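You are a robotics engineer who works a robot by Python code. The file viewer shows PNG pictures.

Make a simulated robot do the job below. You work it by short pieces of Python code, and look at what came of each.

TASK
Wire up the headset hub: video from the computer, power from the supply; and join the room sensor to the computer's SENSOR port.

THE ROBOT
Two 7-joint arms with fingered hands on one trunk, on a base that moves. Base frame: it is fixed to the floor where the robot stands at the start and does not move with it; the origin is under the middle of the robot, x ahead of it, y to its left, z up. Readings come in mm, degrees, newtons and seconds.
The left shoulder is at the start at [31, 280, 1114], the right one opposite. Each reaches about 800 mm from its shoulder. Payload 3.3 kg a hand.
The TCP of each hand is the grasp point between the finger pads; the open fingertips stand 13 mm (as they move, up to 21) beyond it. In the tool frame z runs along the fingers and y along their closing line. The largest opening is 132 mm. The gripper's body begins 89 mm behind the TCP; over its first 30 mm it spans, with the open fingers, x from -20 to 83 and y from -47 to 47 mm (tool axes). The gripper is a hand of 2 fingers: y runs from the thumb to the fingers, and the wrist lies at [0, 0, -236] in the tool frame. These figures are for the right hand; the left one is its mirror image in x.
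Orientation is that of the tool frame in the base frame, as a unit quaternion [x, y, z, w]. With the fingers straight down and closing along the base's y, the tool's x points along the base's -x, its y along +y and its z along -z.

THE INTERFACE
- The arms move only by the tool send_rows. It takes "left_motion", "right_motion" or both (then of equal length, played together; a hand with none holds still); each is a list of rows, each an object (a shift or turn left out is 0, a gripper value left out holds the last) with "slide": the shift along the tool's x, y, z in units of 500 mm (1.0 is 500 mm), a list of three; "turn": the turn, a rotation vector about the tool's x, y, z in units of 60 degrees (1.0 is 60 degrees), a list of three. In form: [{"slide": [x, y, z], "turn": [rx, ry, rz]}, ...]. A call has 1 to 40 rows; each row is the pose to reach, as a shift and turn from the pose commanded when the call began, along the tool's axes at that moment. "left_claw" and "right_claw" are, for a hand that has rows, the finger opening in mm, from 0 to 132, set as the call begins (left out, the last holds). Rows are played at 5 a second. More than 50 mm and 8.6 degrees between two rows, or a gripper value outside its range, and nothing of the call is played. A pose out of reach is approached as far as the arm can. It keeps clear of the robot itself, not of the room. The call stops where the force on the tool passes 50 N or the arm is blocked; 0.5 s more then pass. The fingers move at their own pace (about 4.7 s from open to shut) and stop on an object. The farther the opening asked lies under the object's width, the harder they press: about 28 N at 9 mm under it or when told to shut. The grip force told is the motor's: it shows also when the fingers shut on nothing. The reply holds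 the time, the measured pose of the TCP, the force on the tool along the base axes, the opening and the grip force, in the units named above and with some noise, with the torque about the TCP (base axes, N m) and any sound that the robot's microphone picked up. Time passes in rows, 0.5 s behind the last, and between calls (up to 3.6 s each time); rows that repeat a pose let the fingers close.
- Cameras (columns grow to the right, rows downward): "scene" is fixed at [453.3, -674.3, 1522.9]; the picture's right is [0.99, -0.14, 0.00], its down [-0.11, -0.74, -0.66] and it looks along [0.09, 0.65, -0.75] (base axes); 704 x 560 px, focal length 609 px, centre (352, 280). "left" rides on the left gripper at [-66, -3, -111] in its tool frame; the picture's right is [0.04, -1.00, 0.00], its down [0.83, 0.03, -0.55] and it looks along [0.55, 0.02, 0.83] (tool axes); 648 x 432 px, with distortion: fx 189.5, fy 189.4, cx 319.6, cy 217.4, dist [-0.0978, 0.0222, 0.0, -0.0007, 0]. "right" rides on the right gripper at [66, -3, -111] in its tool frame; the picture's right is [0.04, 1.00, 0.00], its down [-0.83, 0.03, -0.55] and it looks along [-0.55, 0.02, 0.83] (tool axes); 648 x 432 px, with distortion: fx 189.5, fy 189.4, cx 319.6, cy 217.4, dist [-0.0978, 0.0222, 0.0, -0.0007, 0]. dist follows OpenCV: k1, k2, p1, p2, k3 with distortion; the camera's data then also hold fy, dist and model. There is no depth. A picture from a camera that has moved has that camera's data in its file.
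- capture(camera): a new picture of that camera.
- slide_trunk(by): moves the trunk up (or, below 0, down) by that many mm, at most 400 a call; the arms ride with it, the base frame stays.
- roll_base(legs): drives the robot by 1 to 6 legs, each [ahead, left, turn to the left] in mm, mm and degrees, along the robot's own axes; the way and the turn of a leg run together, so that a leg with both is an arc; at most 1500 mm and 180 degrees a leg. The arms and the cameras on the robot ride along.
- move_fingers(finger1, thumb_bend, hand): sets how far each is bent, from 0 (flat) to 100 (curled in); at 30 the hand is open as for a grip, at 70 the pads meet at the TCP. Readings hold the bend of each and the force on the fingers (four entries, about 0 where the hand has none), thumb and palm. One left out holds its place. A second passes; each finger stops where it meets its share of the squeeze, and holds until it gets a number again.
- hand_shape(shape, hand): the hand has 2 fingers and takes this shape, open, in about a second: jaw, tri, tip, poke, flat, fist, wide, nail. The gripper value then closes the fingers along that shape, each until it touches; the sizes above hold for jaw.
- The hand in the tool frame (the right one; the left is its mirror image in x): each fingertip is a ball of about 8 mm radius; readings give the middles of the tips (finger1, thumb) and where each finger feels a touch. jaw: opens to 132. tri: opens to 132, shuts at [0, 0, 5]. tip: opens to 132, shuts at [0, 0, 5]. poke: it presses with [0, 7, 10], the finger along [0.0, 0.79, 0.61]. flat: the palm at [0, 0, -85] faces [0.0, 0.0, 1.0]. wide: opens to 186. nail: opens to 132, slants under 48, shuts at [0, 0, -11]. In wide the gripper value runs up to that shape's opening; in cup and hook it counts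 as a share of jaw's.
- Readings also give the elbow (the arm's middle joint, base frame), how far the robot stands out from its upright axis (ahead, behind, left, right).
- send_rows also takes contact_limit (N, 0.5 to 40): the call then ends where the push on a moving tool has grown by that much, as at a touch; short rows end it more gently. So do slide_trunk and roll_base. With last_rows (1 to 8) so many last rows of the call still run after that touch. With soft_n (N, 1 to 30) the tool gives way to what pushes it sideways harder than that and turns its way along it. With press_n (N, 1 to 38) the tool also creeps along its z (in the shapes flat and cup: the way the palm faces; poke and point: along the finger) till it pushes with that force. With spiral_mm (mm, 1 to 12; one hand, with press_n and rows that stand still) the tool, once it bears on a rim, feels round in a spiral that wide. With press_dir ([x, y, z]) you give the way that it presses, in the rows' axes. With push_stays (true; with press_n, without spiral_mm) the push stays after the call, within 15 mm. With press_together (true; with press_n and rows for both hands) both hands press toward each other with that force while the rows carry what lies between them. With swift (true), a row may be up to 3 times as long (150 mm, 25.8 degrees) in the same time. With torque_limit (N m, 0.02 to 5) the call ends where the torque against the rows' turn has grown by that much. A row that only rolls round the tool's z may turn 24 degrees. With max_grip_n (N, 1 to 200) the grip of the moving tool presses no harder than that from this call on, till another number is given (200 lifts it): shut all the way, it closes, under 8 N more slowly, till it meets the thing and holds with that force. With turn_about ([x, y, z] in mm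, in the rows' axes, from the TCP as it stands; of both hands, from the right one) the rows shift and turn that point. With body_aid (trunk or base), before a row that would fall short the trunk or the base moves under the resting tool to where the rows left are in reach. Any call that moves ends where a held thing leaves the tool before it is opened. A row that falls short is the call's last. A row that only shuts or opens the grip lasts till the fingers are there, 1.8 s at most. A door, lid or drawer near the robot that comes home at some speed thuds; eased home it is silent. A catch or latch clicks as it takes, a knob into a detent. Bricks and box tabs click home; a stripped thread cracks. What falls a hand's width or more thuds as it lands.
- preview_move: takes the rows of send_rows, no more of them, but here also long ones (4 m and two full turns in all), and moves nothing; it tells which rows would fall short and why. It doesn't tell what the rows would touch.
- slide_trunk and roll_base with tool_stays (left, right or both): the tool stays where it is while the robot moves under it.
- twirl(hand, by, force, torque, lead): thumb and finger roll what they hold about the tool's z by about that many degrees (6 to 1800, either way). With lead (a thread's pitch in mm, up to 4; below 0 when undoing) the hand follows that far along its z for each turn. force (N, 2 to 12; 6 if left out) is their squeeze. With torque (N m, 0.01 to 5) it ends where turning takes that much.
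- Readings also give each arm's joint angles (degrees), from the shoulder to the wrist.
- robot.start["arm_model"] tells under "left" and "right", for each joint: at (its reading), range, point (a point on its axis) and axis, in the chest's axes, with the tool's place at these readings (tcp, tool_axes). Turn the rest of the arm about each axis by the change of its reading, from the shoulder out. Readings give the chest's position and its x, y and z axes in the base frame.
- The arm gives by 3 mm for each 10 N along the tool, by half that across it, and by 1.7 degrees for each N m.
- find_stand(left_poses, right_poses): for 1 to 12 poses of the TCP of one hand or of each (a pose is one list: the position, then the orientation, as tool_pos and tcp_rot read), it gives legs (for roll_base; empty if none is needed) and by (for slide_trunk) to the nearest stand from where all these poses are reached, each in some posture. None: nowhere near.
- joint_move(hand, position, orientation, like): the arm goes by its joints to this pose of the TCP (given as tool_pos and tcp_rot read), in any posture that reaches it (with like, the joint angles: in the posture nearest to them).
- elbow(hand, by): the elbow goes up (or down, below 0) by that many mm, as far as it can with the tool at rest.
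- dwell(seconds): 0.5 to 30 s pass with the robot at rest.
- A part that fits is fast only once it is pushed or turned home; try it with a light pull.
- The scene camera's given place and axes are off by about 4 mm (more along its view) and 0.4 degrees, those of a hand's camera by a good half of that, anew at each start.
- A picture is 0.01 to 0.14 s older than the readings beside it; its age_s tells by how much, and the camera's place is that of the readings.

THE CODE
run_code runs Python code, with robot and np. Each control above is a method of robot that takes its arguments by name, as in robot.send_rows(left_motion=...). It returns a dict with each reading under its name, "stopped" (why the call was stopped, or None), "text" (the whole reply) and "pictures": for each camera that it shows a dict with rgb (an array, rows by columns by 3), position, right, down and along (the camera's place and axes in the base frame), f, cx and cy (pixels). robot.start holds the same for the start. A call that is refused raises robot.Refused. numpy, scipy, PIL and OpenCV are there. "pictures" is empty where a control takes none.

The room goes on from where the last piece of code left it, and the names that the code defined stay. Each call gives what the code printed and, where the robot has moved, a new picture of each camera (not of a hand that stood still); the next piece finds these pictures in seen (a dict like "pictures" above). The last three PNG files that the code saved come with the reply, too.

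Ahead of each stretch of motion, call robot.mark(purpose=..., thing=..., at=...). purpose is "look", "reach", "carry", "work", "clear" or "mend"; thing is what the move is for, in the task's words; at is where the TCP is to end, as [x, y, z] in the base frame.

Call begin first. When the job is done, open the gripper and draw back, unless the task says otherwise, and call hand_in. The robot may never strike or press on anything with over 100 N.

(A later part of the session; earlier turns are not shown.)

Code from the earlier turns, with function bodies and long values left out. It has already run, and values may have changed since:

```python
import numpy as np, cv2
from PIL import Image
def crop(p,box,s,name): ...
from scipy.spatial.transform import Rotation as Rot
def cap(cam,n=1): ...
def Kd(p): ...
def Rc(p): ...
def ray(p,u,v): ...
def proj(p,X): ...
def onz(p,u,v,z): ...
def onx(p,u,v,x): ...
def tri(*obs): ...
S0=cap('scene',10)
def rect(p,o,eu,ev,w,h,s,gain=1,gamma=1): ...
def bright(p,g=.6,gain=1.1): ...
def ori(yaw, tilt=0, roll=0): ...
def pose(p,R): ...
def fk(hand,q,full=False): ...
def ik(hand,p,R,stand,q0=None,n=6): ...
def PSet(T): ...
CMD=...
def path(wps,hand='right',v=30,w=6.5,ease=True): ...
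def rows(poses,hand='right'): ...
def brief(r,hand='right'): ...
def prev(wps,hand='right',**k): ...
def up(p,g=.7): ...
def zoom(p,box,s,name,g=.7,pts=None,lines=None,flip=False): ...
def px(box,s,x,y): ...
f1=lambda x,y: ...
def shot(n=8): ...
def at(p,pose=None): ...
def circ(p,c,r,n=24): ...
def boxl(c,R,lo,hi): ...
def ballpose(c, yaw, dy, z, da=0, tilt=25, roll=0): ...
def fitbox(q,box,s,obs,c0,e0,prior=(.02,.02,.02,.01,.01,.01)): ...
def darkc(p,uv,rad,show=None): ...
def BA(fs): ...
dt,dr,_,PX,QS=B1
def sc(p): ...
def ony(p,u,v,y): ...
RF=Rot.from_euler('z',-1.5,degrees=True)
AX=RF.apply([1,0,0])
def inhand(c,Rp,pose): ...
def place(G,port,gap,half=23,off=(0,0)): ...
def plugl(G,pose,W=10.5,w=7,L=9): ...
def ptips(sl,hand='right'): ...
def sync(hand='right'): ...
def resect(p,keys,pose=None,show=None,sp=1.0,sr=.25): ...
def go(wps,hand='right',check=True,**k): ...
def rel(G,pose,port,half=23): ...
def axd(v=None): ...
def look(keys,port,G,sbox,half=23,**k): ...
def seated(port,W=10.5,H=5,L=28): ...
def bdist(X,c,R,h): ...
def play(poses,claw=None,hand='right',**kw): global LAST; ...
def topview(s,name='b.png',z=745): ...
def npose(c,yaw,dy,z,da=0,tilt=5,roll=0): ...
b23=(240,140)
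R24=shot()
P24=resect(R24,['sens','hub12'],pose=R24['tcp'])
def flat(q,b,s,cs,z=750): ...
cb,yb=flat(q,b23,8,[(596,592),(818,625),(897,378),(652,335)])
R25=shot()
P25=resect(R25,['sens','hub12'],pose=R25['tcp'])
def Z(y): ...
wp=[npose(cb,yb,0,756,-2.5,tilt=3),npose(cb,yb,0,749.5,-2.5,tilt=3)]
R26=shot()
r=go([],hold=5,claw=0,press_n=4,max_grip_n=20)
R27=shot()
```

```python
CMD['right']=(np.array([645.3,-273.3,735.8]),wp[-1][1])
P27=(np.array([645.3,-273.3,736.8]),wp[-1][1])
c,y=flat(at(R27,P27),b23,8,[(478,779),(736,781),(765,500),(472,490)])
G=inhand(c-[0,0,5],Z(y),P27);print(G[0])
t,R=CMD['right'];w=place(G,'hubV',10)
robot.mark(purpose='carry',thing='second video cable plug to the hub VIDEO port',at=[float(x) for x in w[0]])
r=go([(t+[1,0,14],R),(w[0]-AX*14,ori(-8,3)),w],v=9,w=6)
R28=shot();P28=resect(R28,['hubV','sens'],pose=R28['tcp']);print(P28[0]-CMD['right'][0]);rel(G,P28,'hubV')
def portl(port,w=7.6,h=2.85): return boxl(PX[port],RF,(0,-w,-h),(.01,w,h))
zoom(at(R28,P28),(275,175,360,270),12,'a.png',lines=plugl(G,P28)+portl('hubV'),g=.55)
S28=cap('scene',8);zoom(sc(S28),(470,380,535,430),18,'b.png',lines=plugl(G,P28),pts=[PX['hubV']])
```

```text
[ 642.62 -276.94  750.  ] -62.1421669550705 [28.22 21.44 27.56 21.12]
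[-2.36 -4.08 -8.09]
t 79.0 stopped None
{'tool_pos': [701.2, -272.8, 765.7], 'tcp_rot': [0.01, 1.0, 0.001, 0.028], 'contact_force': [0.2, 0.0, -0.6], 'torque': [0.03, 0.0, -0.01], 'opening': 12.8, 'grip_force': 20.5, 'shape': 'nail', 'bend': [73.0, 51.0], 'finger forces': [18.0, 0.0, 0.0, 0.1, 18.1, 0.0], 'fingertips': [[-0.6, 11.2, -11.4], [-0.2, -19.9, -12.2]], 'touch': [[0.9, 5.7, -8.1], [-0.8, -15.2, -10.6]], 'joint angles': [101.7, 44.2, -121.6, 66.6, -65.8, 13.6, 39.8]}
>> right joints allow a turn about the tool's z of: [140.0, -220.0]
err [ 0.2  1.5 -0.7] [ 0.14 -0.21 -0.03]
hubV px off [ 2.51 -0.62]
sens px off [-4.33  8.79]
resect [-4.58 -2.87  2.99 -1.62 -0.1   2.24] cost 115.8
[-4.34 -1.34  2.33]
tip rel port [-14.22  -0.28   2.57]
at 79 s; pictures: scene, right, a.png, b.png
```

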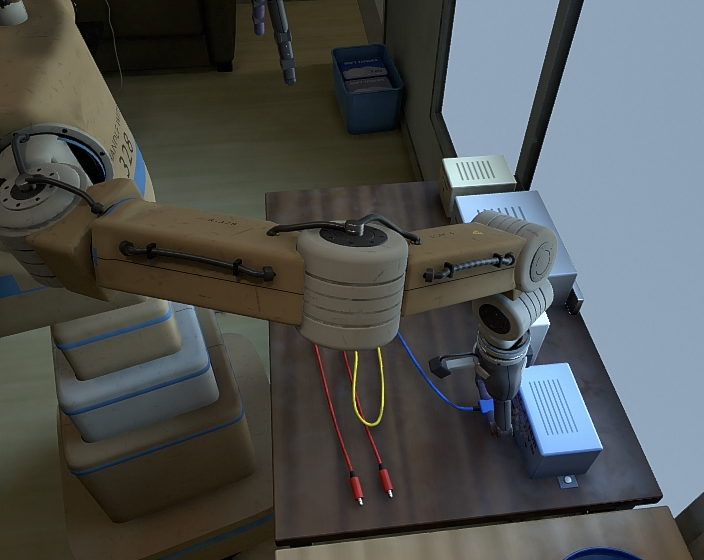

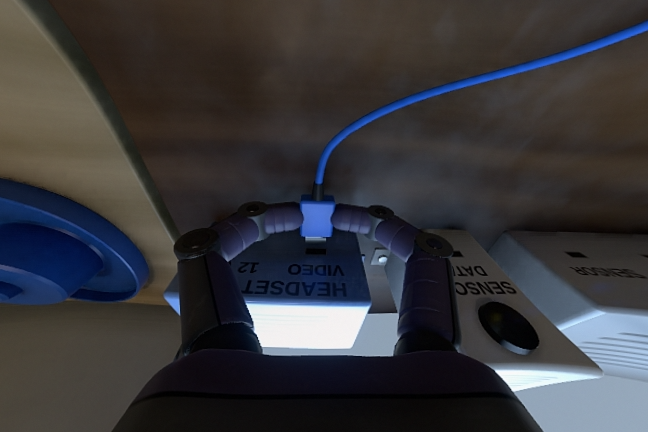

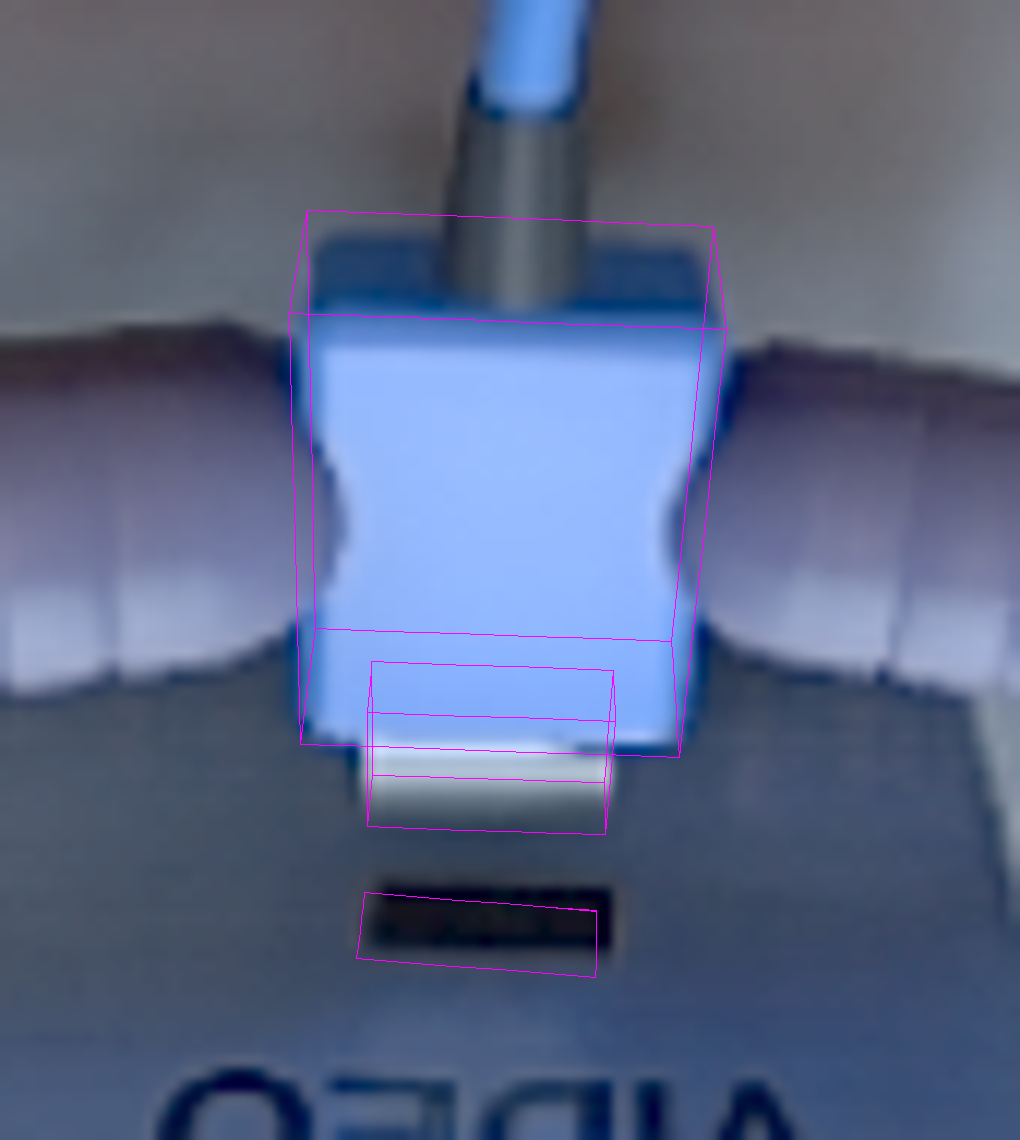

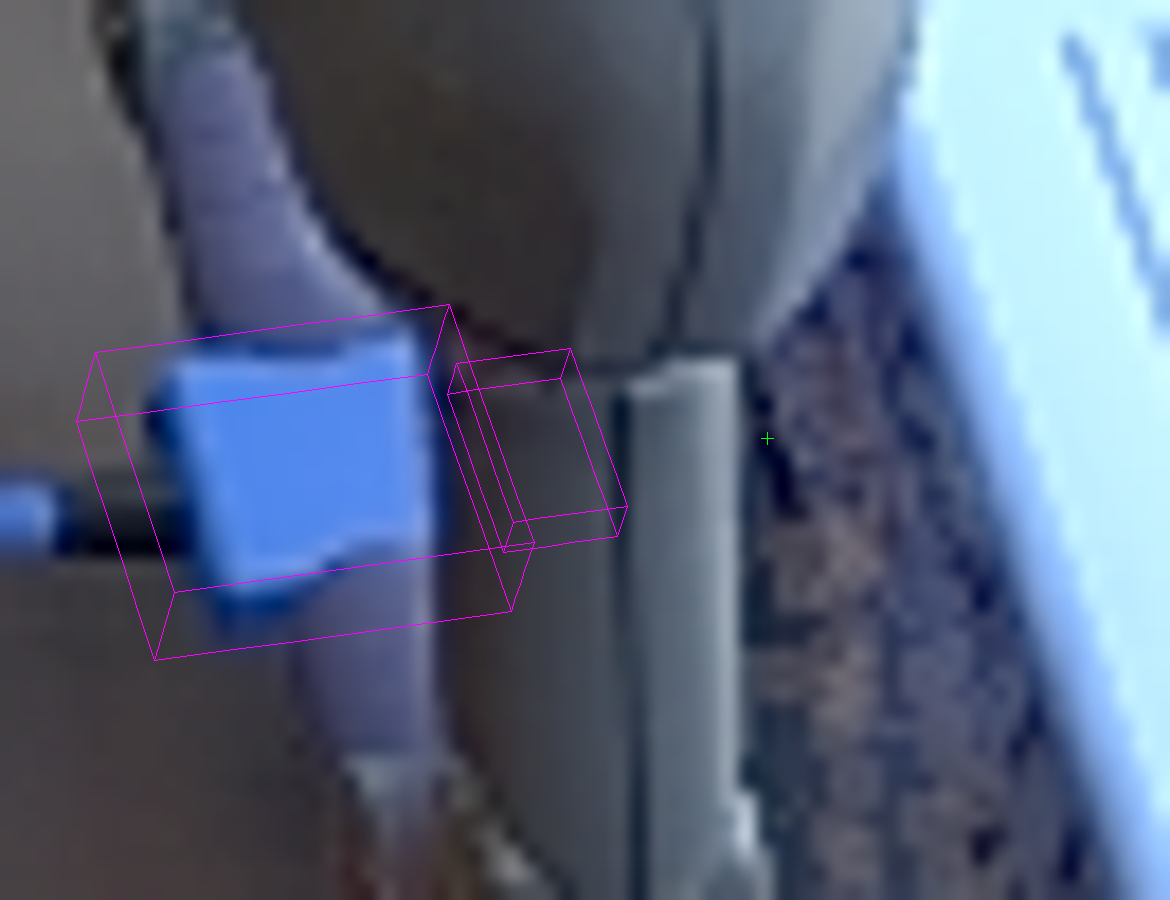

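```python
pri=((R28['tcp'][0]+R28['cmd'][0])/2,R28['cmd'][1])
P28=resect(R28,['hubV','c1'],pose=pri);print(P28[0]-CMD['right'][0]);rel(G,P28,'hubV')
P28b=resect(R28,['hubV'],pose=pri,sr=.1);rel(G,P28b,'hubV')
zoom(at(R28,P28),(275,175,360,270),12,'a.png',lines=plugl(G,P28)+portl('hubV'),g=.55)
zoom(sc(S28),(470,380,535,430),18,'b.png',lines=plugl(G,P28),pts=[PX['hubV']])
```

```text
hubV px off [ 1.53 -0.49]
c1 px off [ 1.39 -1.9 ]
resect [ 0.38 -0.92  0.23  0.18 -0.01 -0.24] cost 1.3
[ 0.5  -0.16 -0.1 ]
tip rel port [-9.51 -0.27 -0.11]
hubV px off [ 1.53 -0.49]
resect [ 0.24 -1.07  0.27  0.   -0.   -0.01] cost 0.7
tip rel port [-9.64 -0.3  -0.06]
at 79 s; pictures: a.png, b.png
```

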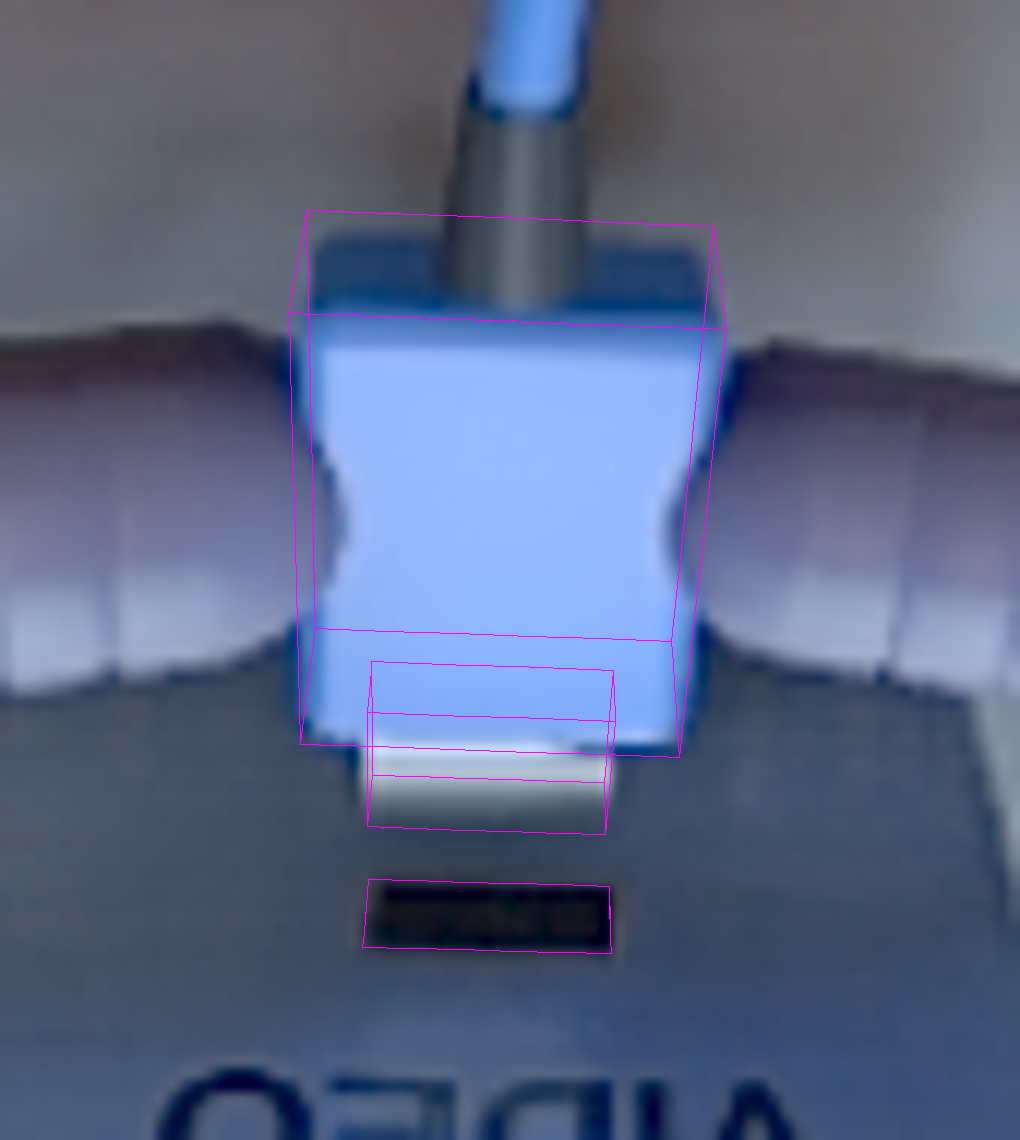

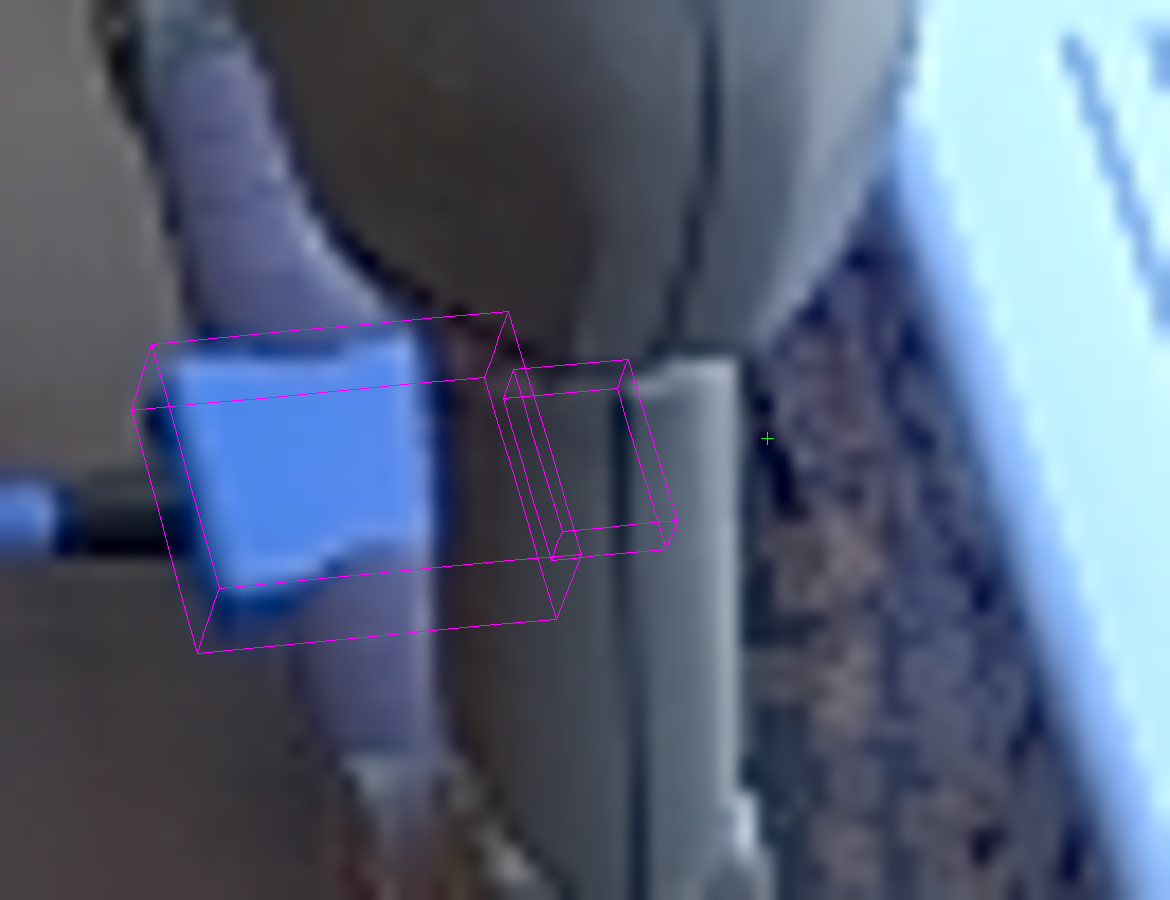

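```python
CMD['right']=(P28[0],CMD['right'][1])
robot.mark(purpose='work',thing='second video cable plug into the hub VIDEO port',at=[float(x) for x in place(G,'hubV',-9)[0]])
ps=[place(G,'hubV',g) for g in (7,4.5,2.5,1,0,-1,-2,-3,-4,-5)]
r=play(ps,contact_limit=4.5,max_grip_n=28)
R29=shot();P29=resect(R29,['c1'],pose=(R29['tcp'][0],ps[-1][1]));rel(G,P29,'hubV')
zoom(at(R29,P29),(275,175,360,270),12,'a.png',lines=plugl(G,P29)+portl('hubV'),g=.55)
zoom(at(R29,P29),(275,175,360,270),12,'b.png',g=.55)
```

```text
t 81.4 stopped stopped in row 10 (right hand): the force on the tool changed by as much as was asked; the commanded pose now lies on the row's line, as far along as the tool got
{'tool_pos': [712.6, -272.9, 765.6], 'tcp_rot': [0.012, 1.0, 0.002, 0.028], 'contact_force': [-1.3, 0.2, 1.0], 'torque': [0.01, 0.0, 0.01], 'opening': 12.7, 'grip_force': 28.4, 'shape': 'nail', 'bend': [73.0, 51.0], 'finger forces': [24.7, 0.0, 0.0, 0.1, 23.9, 0.1], 'fingertips': [[0.5, 12.1, -11.2], [-0.2, -19.9, -12.2]], 'touch': [[1.4, 6.6, -6.6], [-1.0, -14.4, -9.7]], 'joint angles': [100.8, 41.5, -122.4, 60.8, -65.5, 16.1, 37.5]}
>> right joints allow a turn about the tool's z of: [150.0, -220.0]
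>> stopped in row 10 (right hand): the force on the tool changed by as much as was asked; the commanded pose now lies on the row's line, as far along as the tool got
err [-3.4  1.8 -0.8] [ 0.26 -0.21 -0.26]
c1 px off [ 3.48 -2.47]
resect [ 1.26 -0.48  0.17  0.05  0.01 -0.32] cost 1.8
tip rel port [ 2.85  1.14 -0.6 ]
at 81 s; pictures: scene, right, a.png, b.png
```

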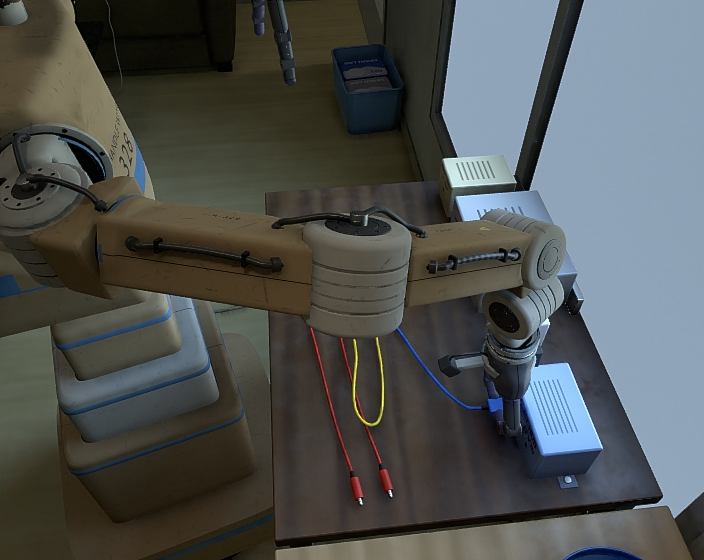

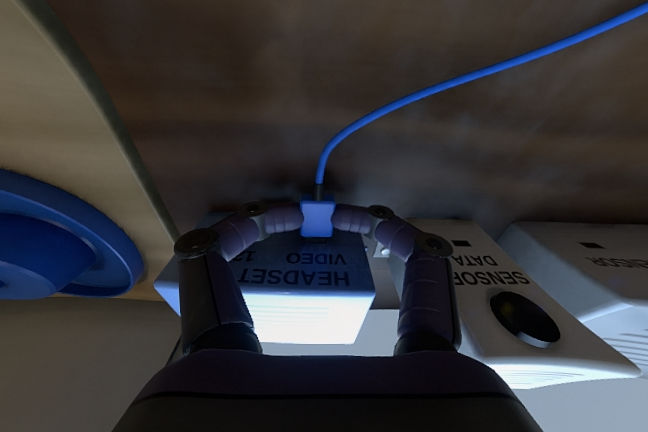

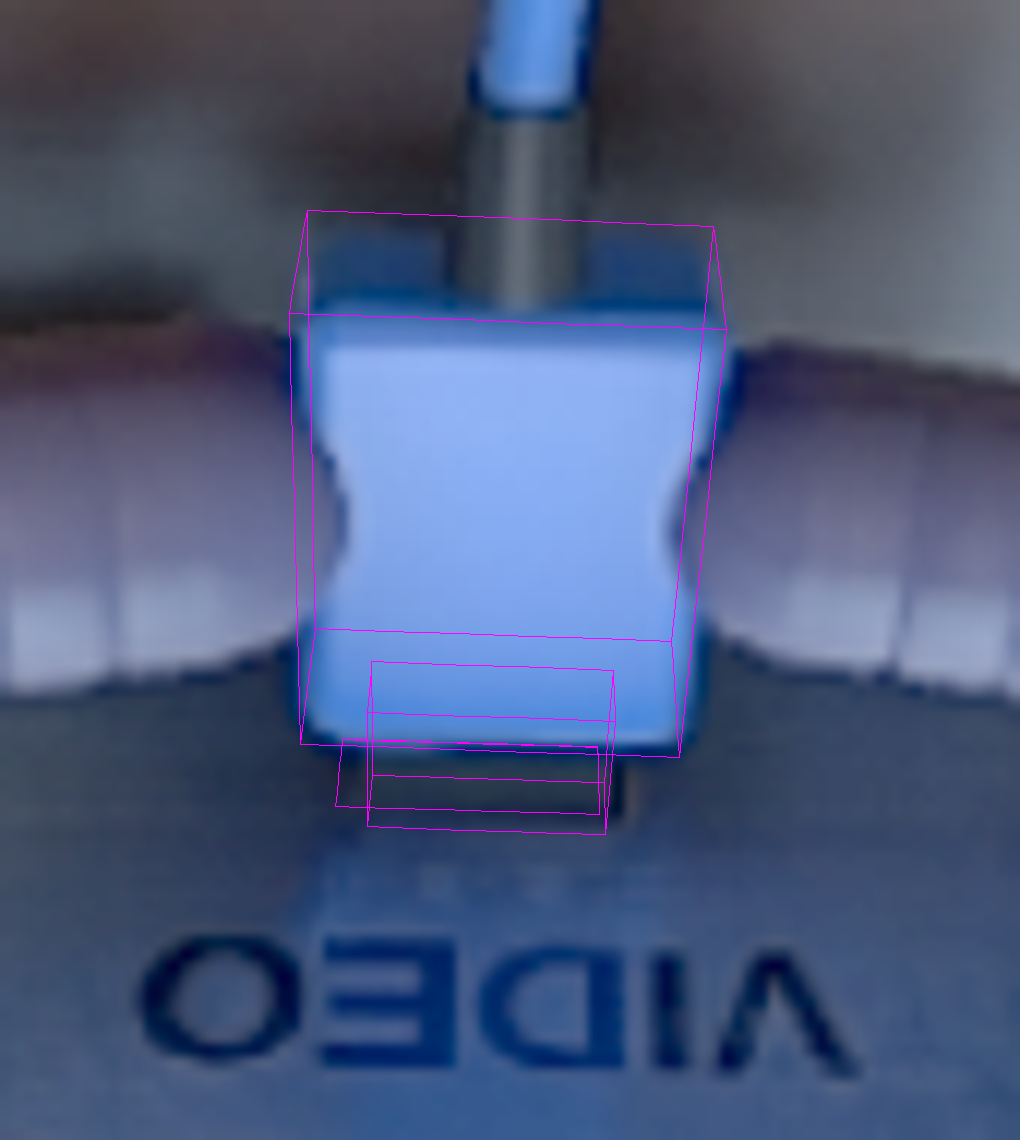

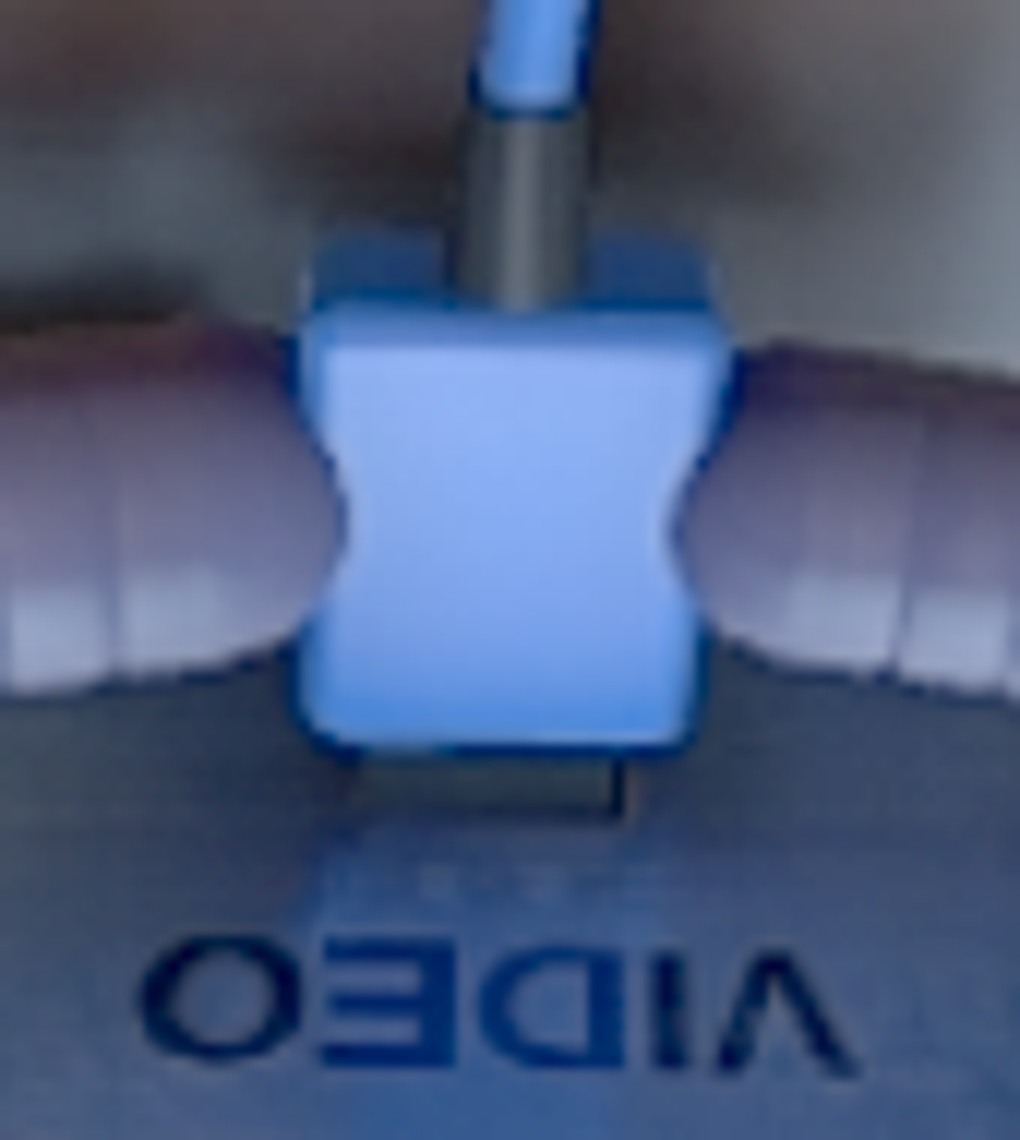

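```python
CMD['right']=(CMD['right'][0],ps[-1][1])
r=go([],hold=9,press_n=22,press_dir=axd())
R30=shot();P30=resect(R30,['sens'],pose=R30['tcp']);rel(G,P30,'hubV')
zoom(at(R30,P30),(275,175,360,270),12,'a.png',lines=seated('hubV'),g=.55)
```

```text
t 83.4 stopped None
{'tool_pos': [721.8, -273.4, 766.1], 'tcp_rot': [0.011, 1.0, 0.0, 0.021], 'contact_force': [-22.2, 2.5, 3.2], 'mean force': [-14.81, 2.21, 1.11], 'torque': [-0.01, -0.2, -0.07], 'opening': 12.7, 'grip_force': 28.1, 'shape': 'nail', 'bend': [73.0, 51.0], 'finger forces': [26.5, 0.1, 0.1, 0.0, 24.5, 0.0], 'fingertips': [[0.5, 12.1, -11.2], [-0.2, -19.9, -12.2]], 'touch': [[-0.1, 6.3, -7.4], [0.3, -15.4, -8.3]], 'joint angles': [99.2, 37.2, -124.3, 52.0, -65.6, 20.9, 34.1]}
>> right joints allow a turn about the tool's z of: [160.0, -220.0]
>> heard: snap
err [ 9.2 -0.5  0.5] [ 0.04  0.59 -0.15]
sens px off [ 2.83 -0.1 ]
resect [ 0.68 -1.21 -0.74 -0.07  0.02 -0.1 ] cost 1.4
tip rel port [11.58  0.19 -1.27]
at 83 s; pictures: scene, right, a.png
```

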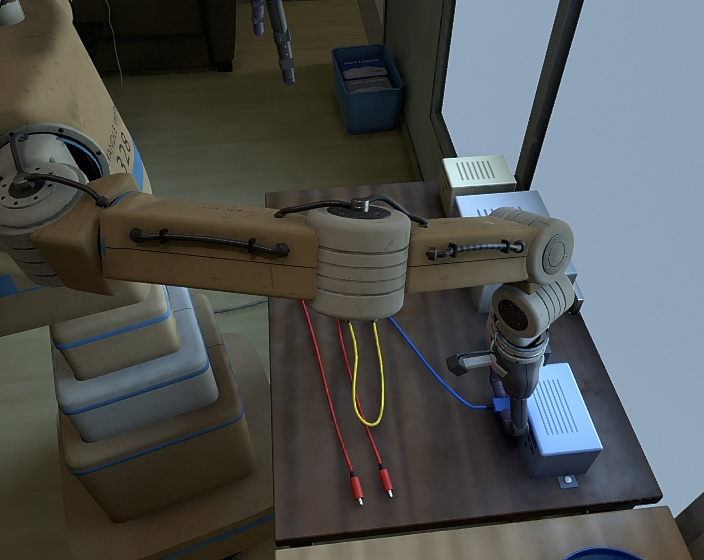

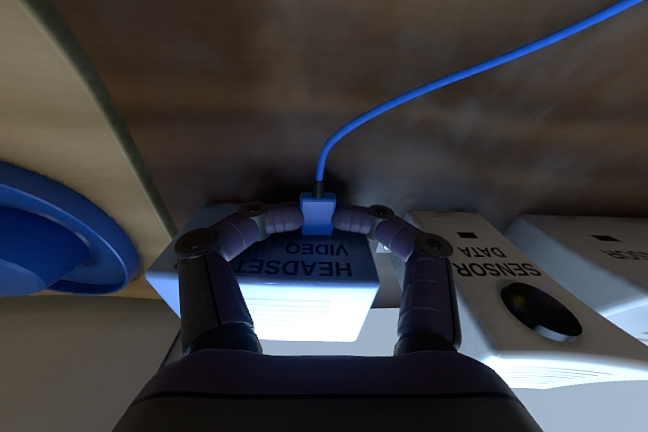

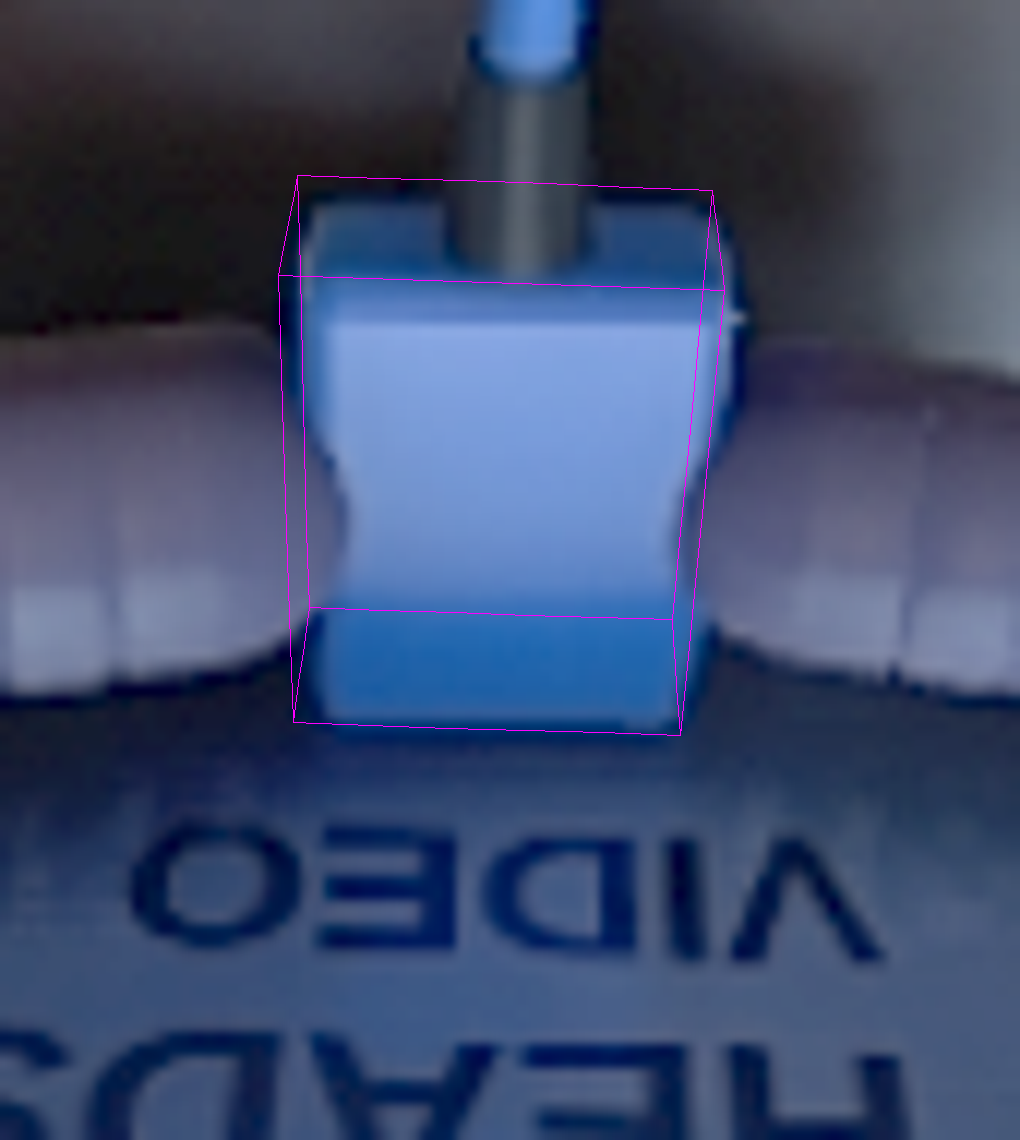

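```python
robot.mark(purpose='work',thing='second video cable plug (light pull to check)',at=[719,-274,766])
r=go([],hold=6,press_n=3,press_dir=axd(-AX))
CMD['right']=sync()
R31=shot();P31=resect(R31,['sens'],pose=R31['tcp'])
zoom(at(R31,P31),(275,175,360,270),12,'a.png',lines=seated('hubV'),g=.55)
q=at(R24,P24)
a=rect(q,(580,-310,746.5),(0,-1,0),(-1,0,0),90,100,10,1.2,.7);b=rect(sc(S0),(580,-310,746.5),(0,-1,0),(-1,0,0),90,100,10,1.2,.7)
Image.fromarray(np.hstack([a,b])).save('b.png')
```

```text
t 84.8 stopped None
{'tool_pos': [719.6, -273.0, 765.1], 'tcp_rot': [0.01, 1.0, 0.002, 0.026], 'contact_force': [4.5, -0.4, -2.2], 'mean force': [1.22, 0.1, 0.17], 'torque': [0.01, 0.07, 0.03], 'opening': 12.2, 'grip_force': 27.9, 'shape': 'nail', 'bend': [73.0, 51.0], 'finger forces': [24.8, 0.1, 0.0, 0.1, 24.0, 0.0], 'fingertips': [[0.5, 12.1, -11.2], [-0.2, -19.9, -12.2]], 'touch': [[0.9, 6.6, -6.2], [0.4, -14.9, -9.0]], 'joint angles': [100.3, 40.0, -122.5, 57.5, -65.9, 17.6, 35.8]}
>> right joints allow a turn about the tool's z of: [150.0, -220.0]
err [-2.2  0.4 -1. ] [ 0.22 -0.58  0.12]
sync 15 res 0.46 vs measured [-2.14 -0.64  0.46] [-0.2   0.05  0.2 ]
sens px off [ 1.32 -0.42]
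resect [ 0.49 -0.58 -0.19 -0.02  0.01 -0.07] cost 0.4
at 85 s; pictures: scene, right, a.png, b.png
```

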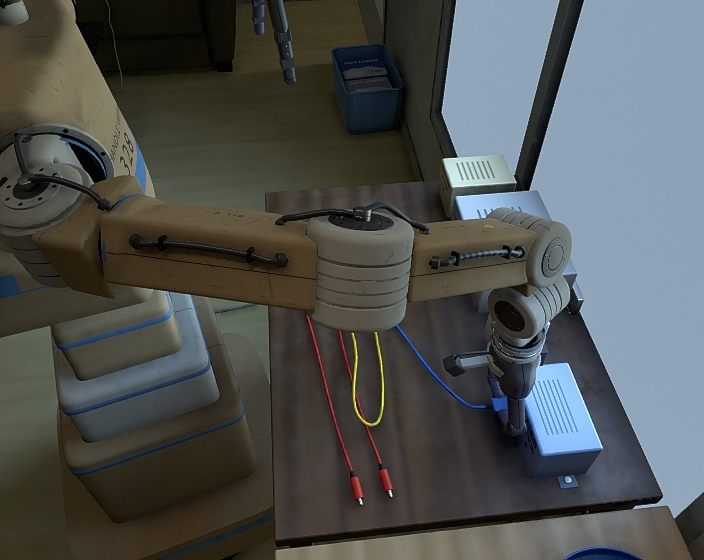

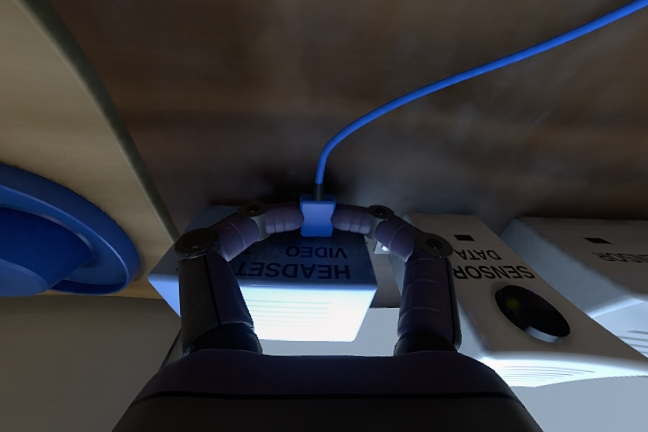

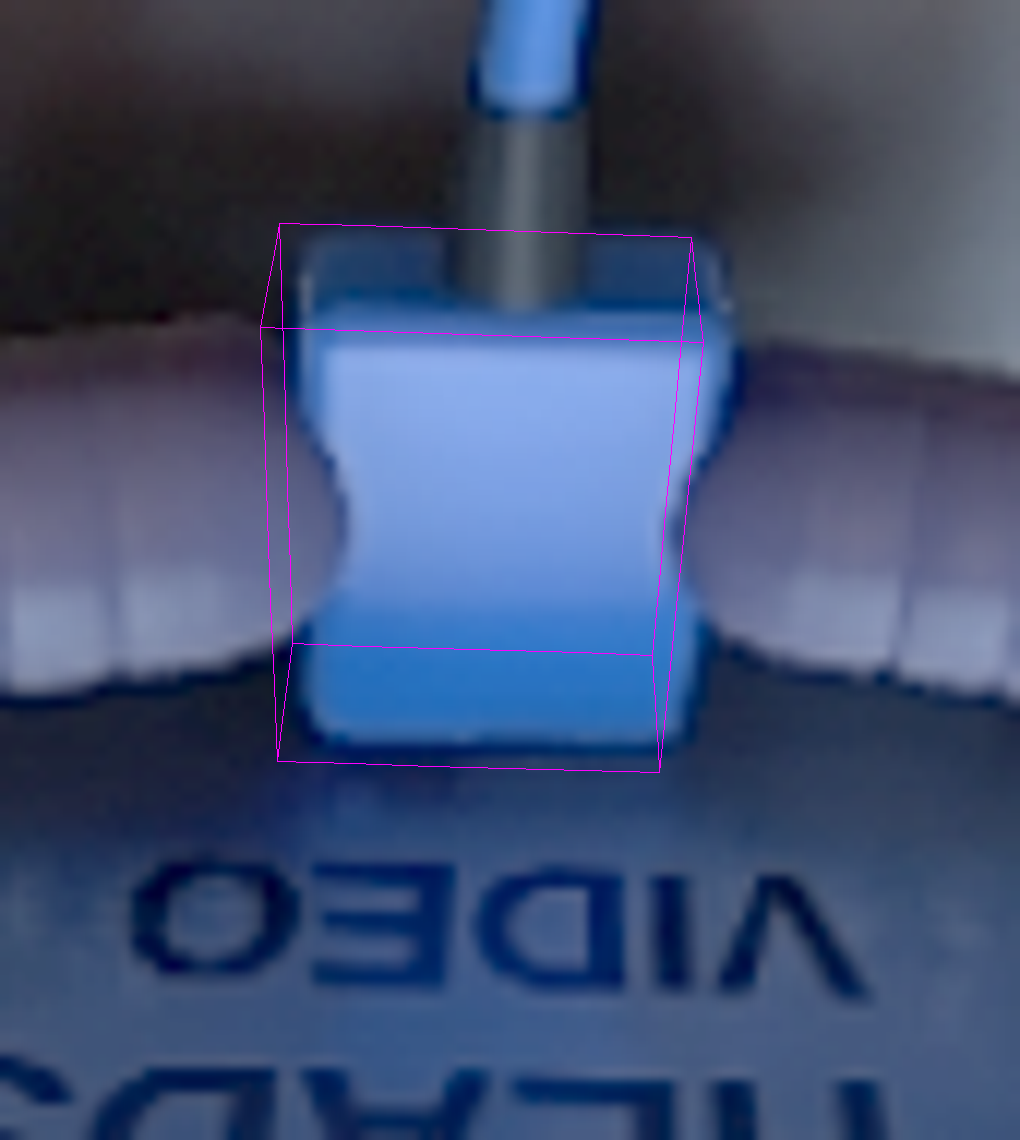

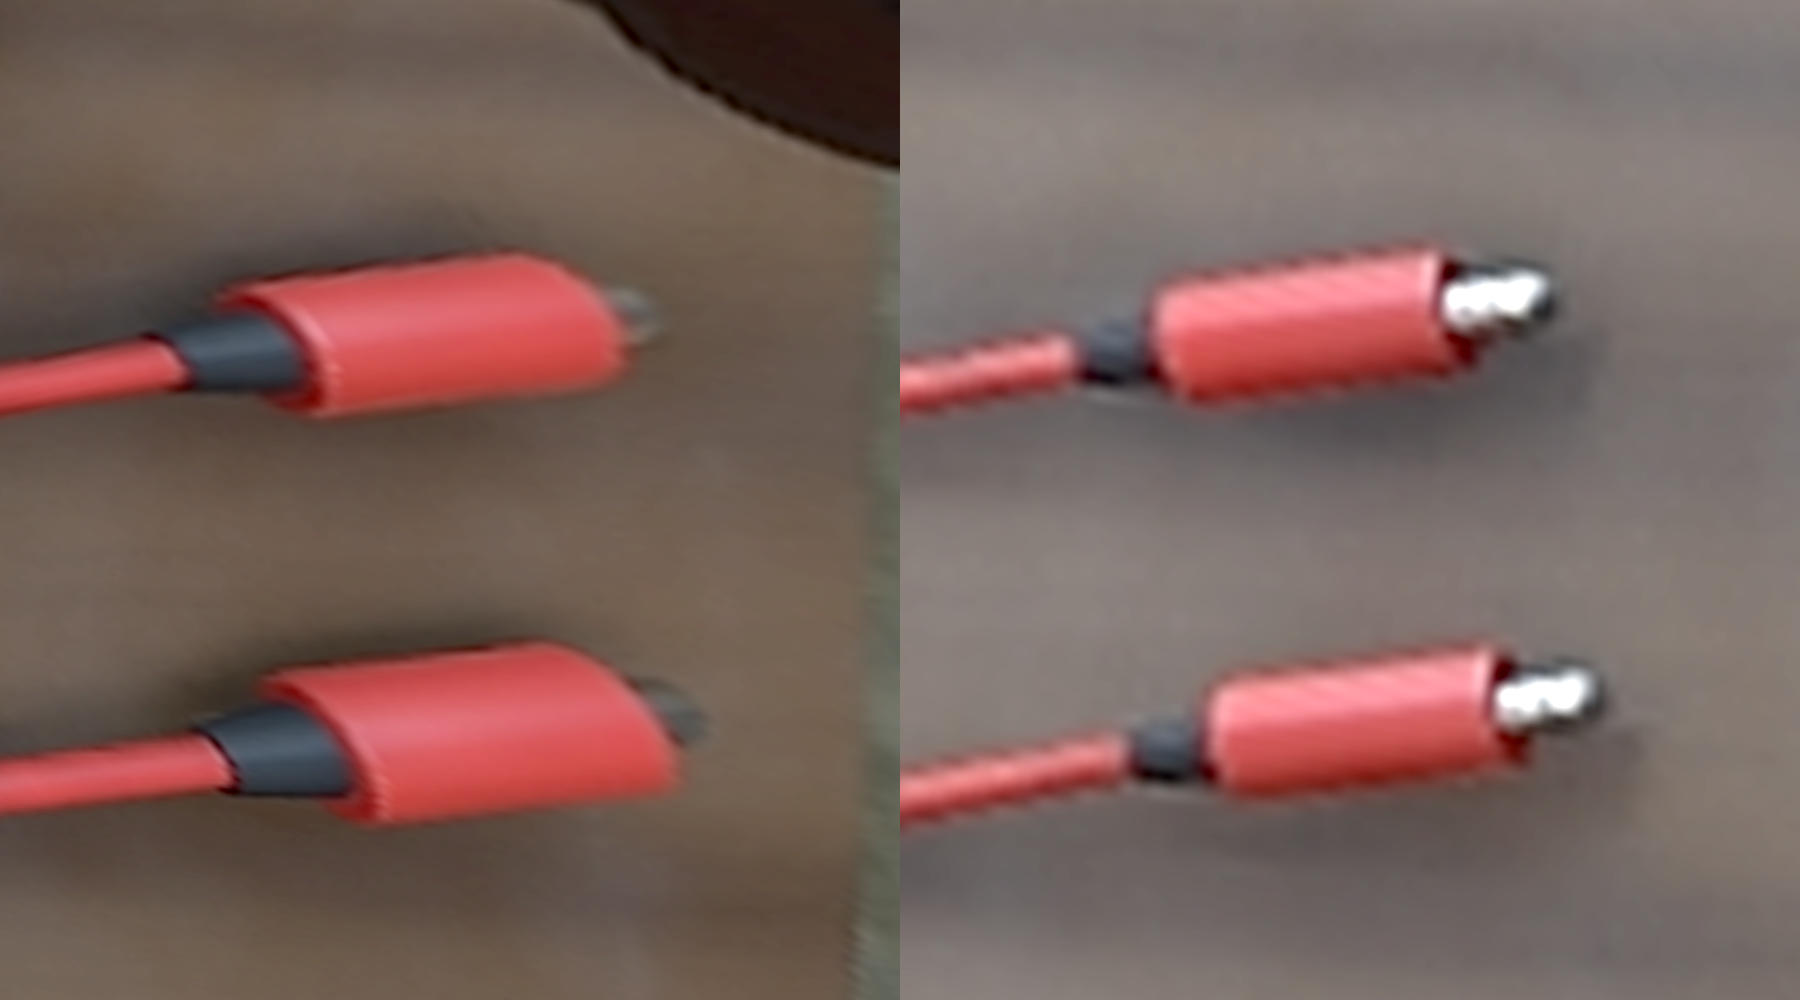

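```python
t,R=CMD['right'];CMD['right']=(t+[1.2,0,0],R);t,R=CMD['right']
r2=[546.8,-352]
def away(first,wps,**k):
    sv=CMD['right'];CMD['right']=first[-1];ps=first+path(wps,**k);CMD['right']=sv;return ps
robot.mark(purpose='clear',thing='second video cable plug',at=[float(x) for x in t+[-8,0,20]])
r=play([(t+[.7,0,0],R),(t+[.7,0,0],R),(t+[.5,-1,0],R),(t+[-1,-2,4],R),(t+[-4,-3,12],R),(t+[-10,-3,22],R)],claw=52)
w=ballpose(r2,-82.5,15.5,768,-2.5,tilt=2)
robot.mark(purpose='reach',thing='power cable plug',at=[float(x) for x in w[0]])
r=go([([660,-300,797],ori(-18,3)),([585,-335,788],ori(-70,2)),w],claw=52,v=20,w=6.5)
R32=shot()
def cyl(c,R,x0,x1,r,n=16):
    L=[]
    for x in (x0,x1):
        P=[c+R.apply([x,r*np.cos(a),r*np.sin(a)]) for a in np.linspace(0,2*np.pi,n+1)];L+=list(zip(P[:-1],P[1:]))
    return L+[(c+R.apply([x0,s*r,0]),c+R.apply([x1,s*r,0])) for s in (1,-1)]
zoom(at(R32,R32['cmd']),(220,110,420,260),7,'a.png',lines=cyl(np.array(r2+[746]),Z(-82.5),-14,14,6)+cyl(np.array([506.7,-357,746]),Z(-83),-14,14,6))
S32=cap('scene',4);topview(S32)
```

```text
t 88.1 stopped None
{'tool_pos': [706.8, -275.2, 787.6], 'tcp_rot': [0.009, 1.0, 0.001, 0.027], 'contact_force': [0.3, 0.1, -0.2], 'torque': [0.0, 0.01, 0.01], 'opening': 52.3, 'grip_force': 0.2, 'shape': 'nail', 'bend': [57.0, 40.0], 'finger forces': [0.1, 0.1, 0.0, 0.0, 0.0, 0.0], 'fingertips': [[-0.1, 34.4, -8.3], [0.1, -34.4, -9.5]], 'joint angles': [104.0, 43.7, -120.9, 64.8, -69.2, 15.0, 37.7]}
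>> right joints allow a turn about the tool's z of: [140.0, -220.0]
err [-1.9  1.4  0. ] [ 0.09 -0.16 -0.09]
t 91.2 stopped None
{'tool_pos': [560.0, -346.7, 773.4], 'tcp_rot': [0.659, 0.752, -0.011, 0.012], 'contact_force': [-0.7, 0.4, -1.6], 'torque': [0.01, -0.05, -0.02], 'opening': 52.3, 'grip_force': 0.0, 'shape': 'nail', 'bend': [57.0, 40.0], 'finger forces': [0.0, 0.1, 0.1, 0.0, 0.0, 0.0], 'fingertips': [[-0.1, 34.4, -8.3], [0.1, -34.4, -9.5]], 'joint angles': [105.6, 74.3, -114.3, 105.3, -78.6, -1.6, 127.0]}
>> right joints allow a turn about the tool's z of: [40.0, -300.0]
err [-2.2  0.6  0.1] [0.13 0.06 0.04]
at 91 s; pictures: scene, right, a.png, b.png
```

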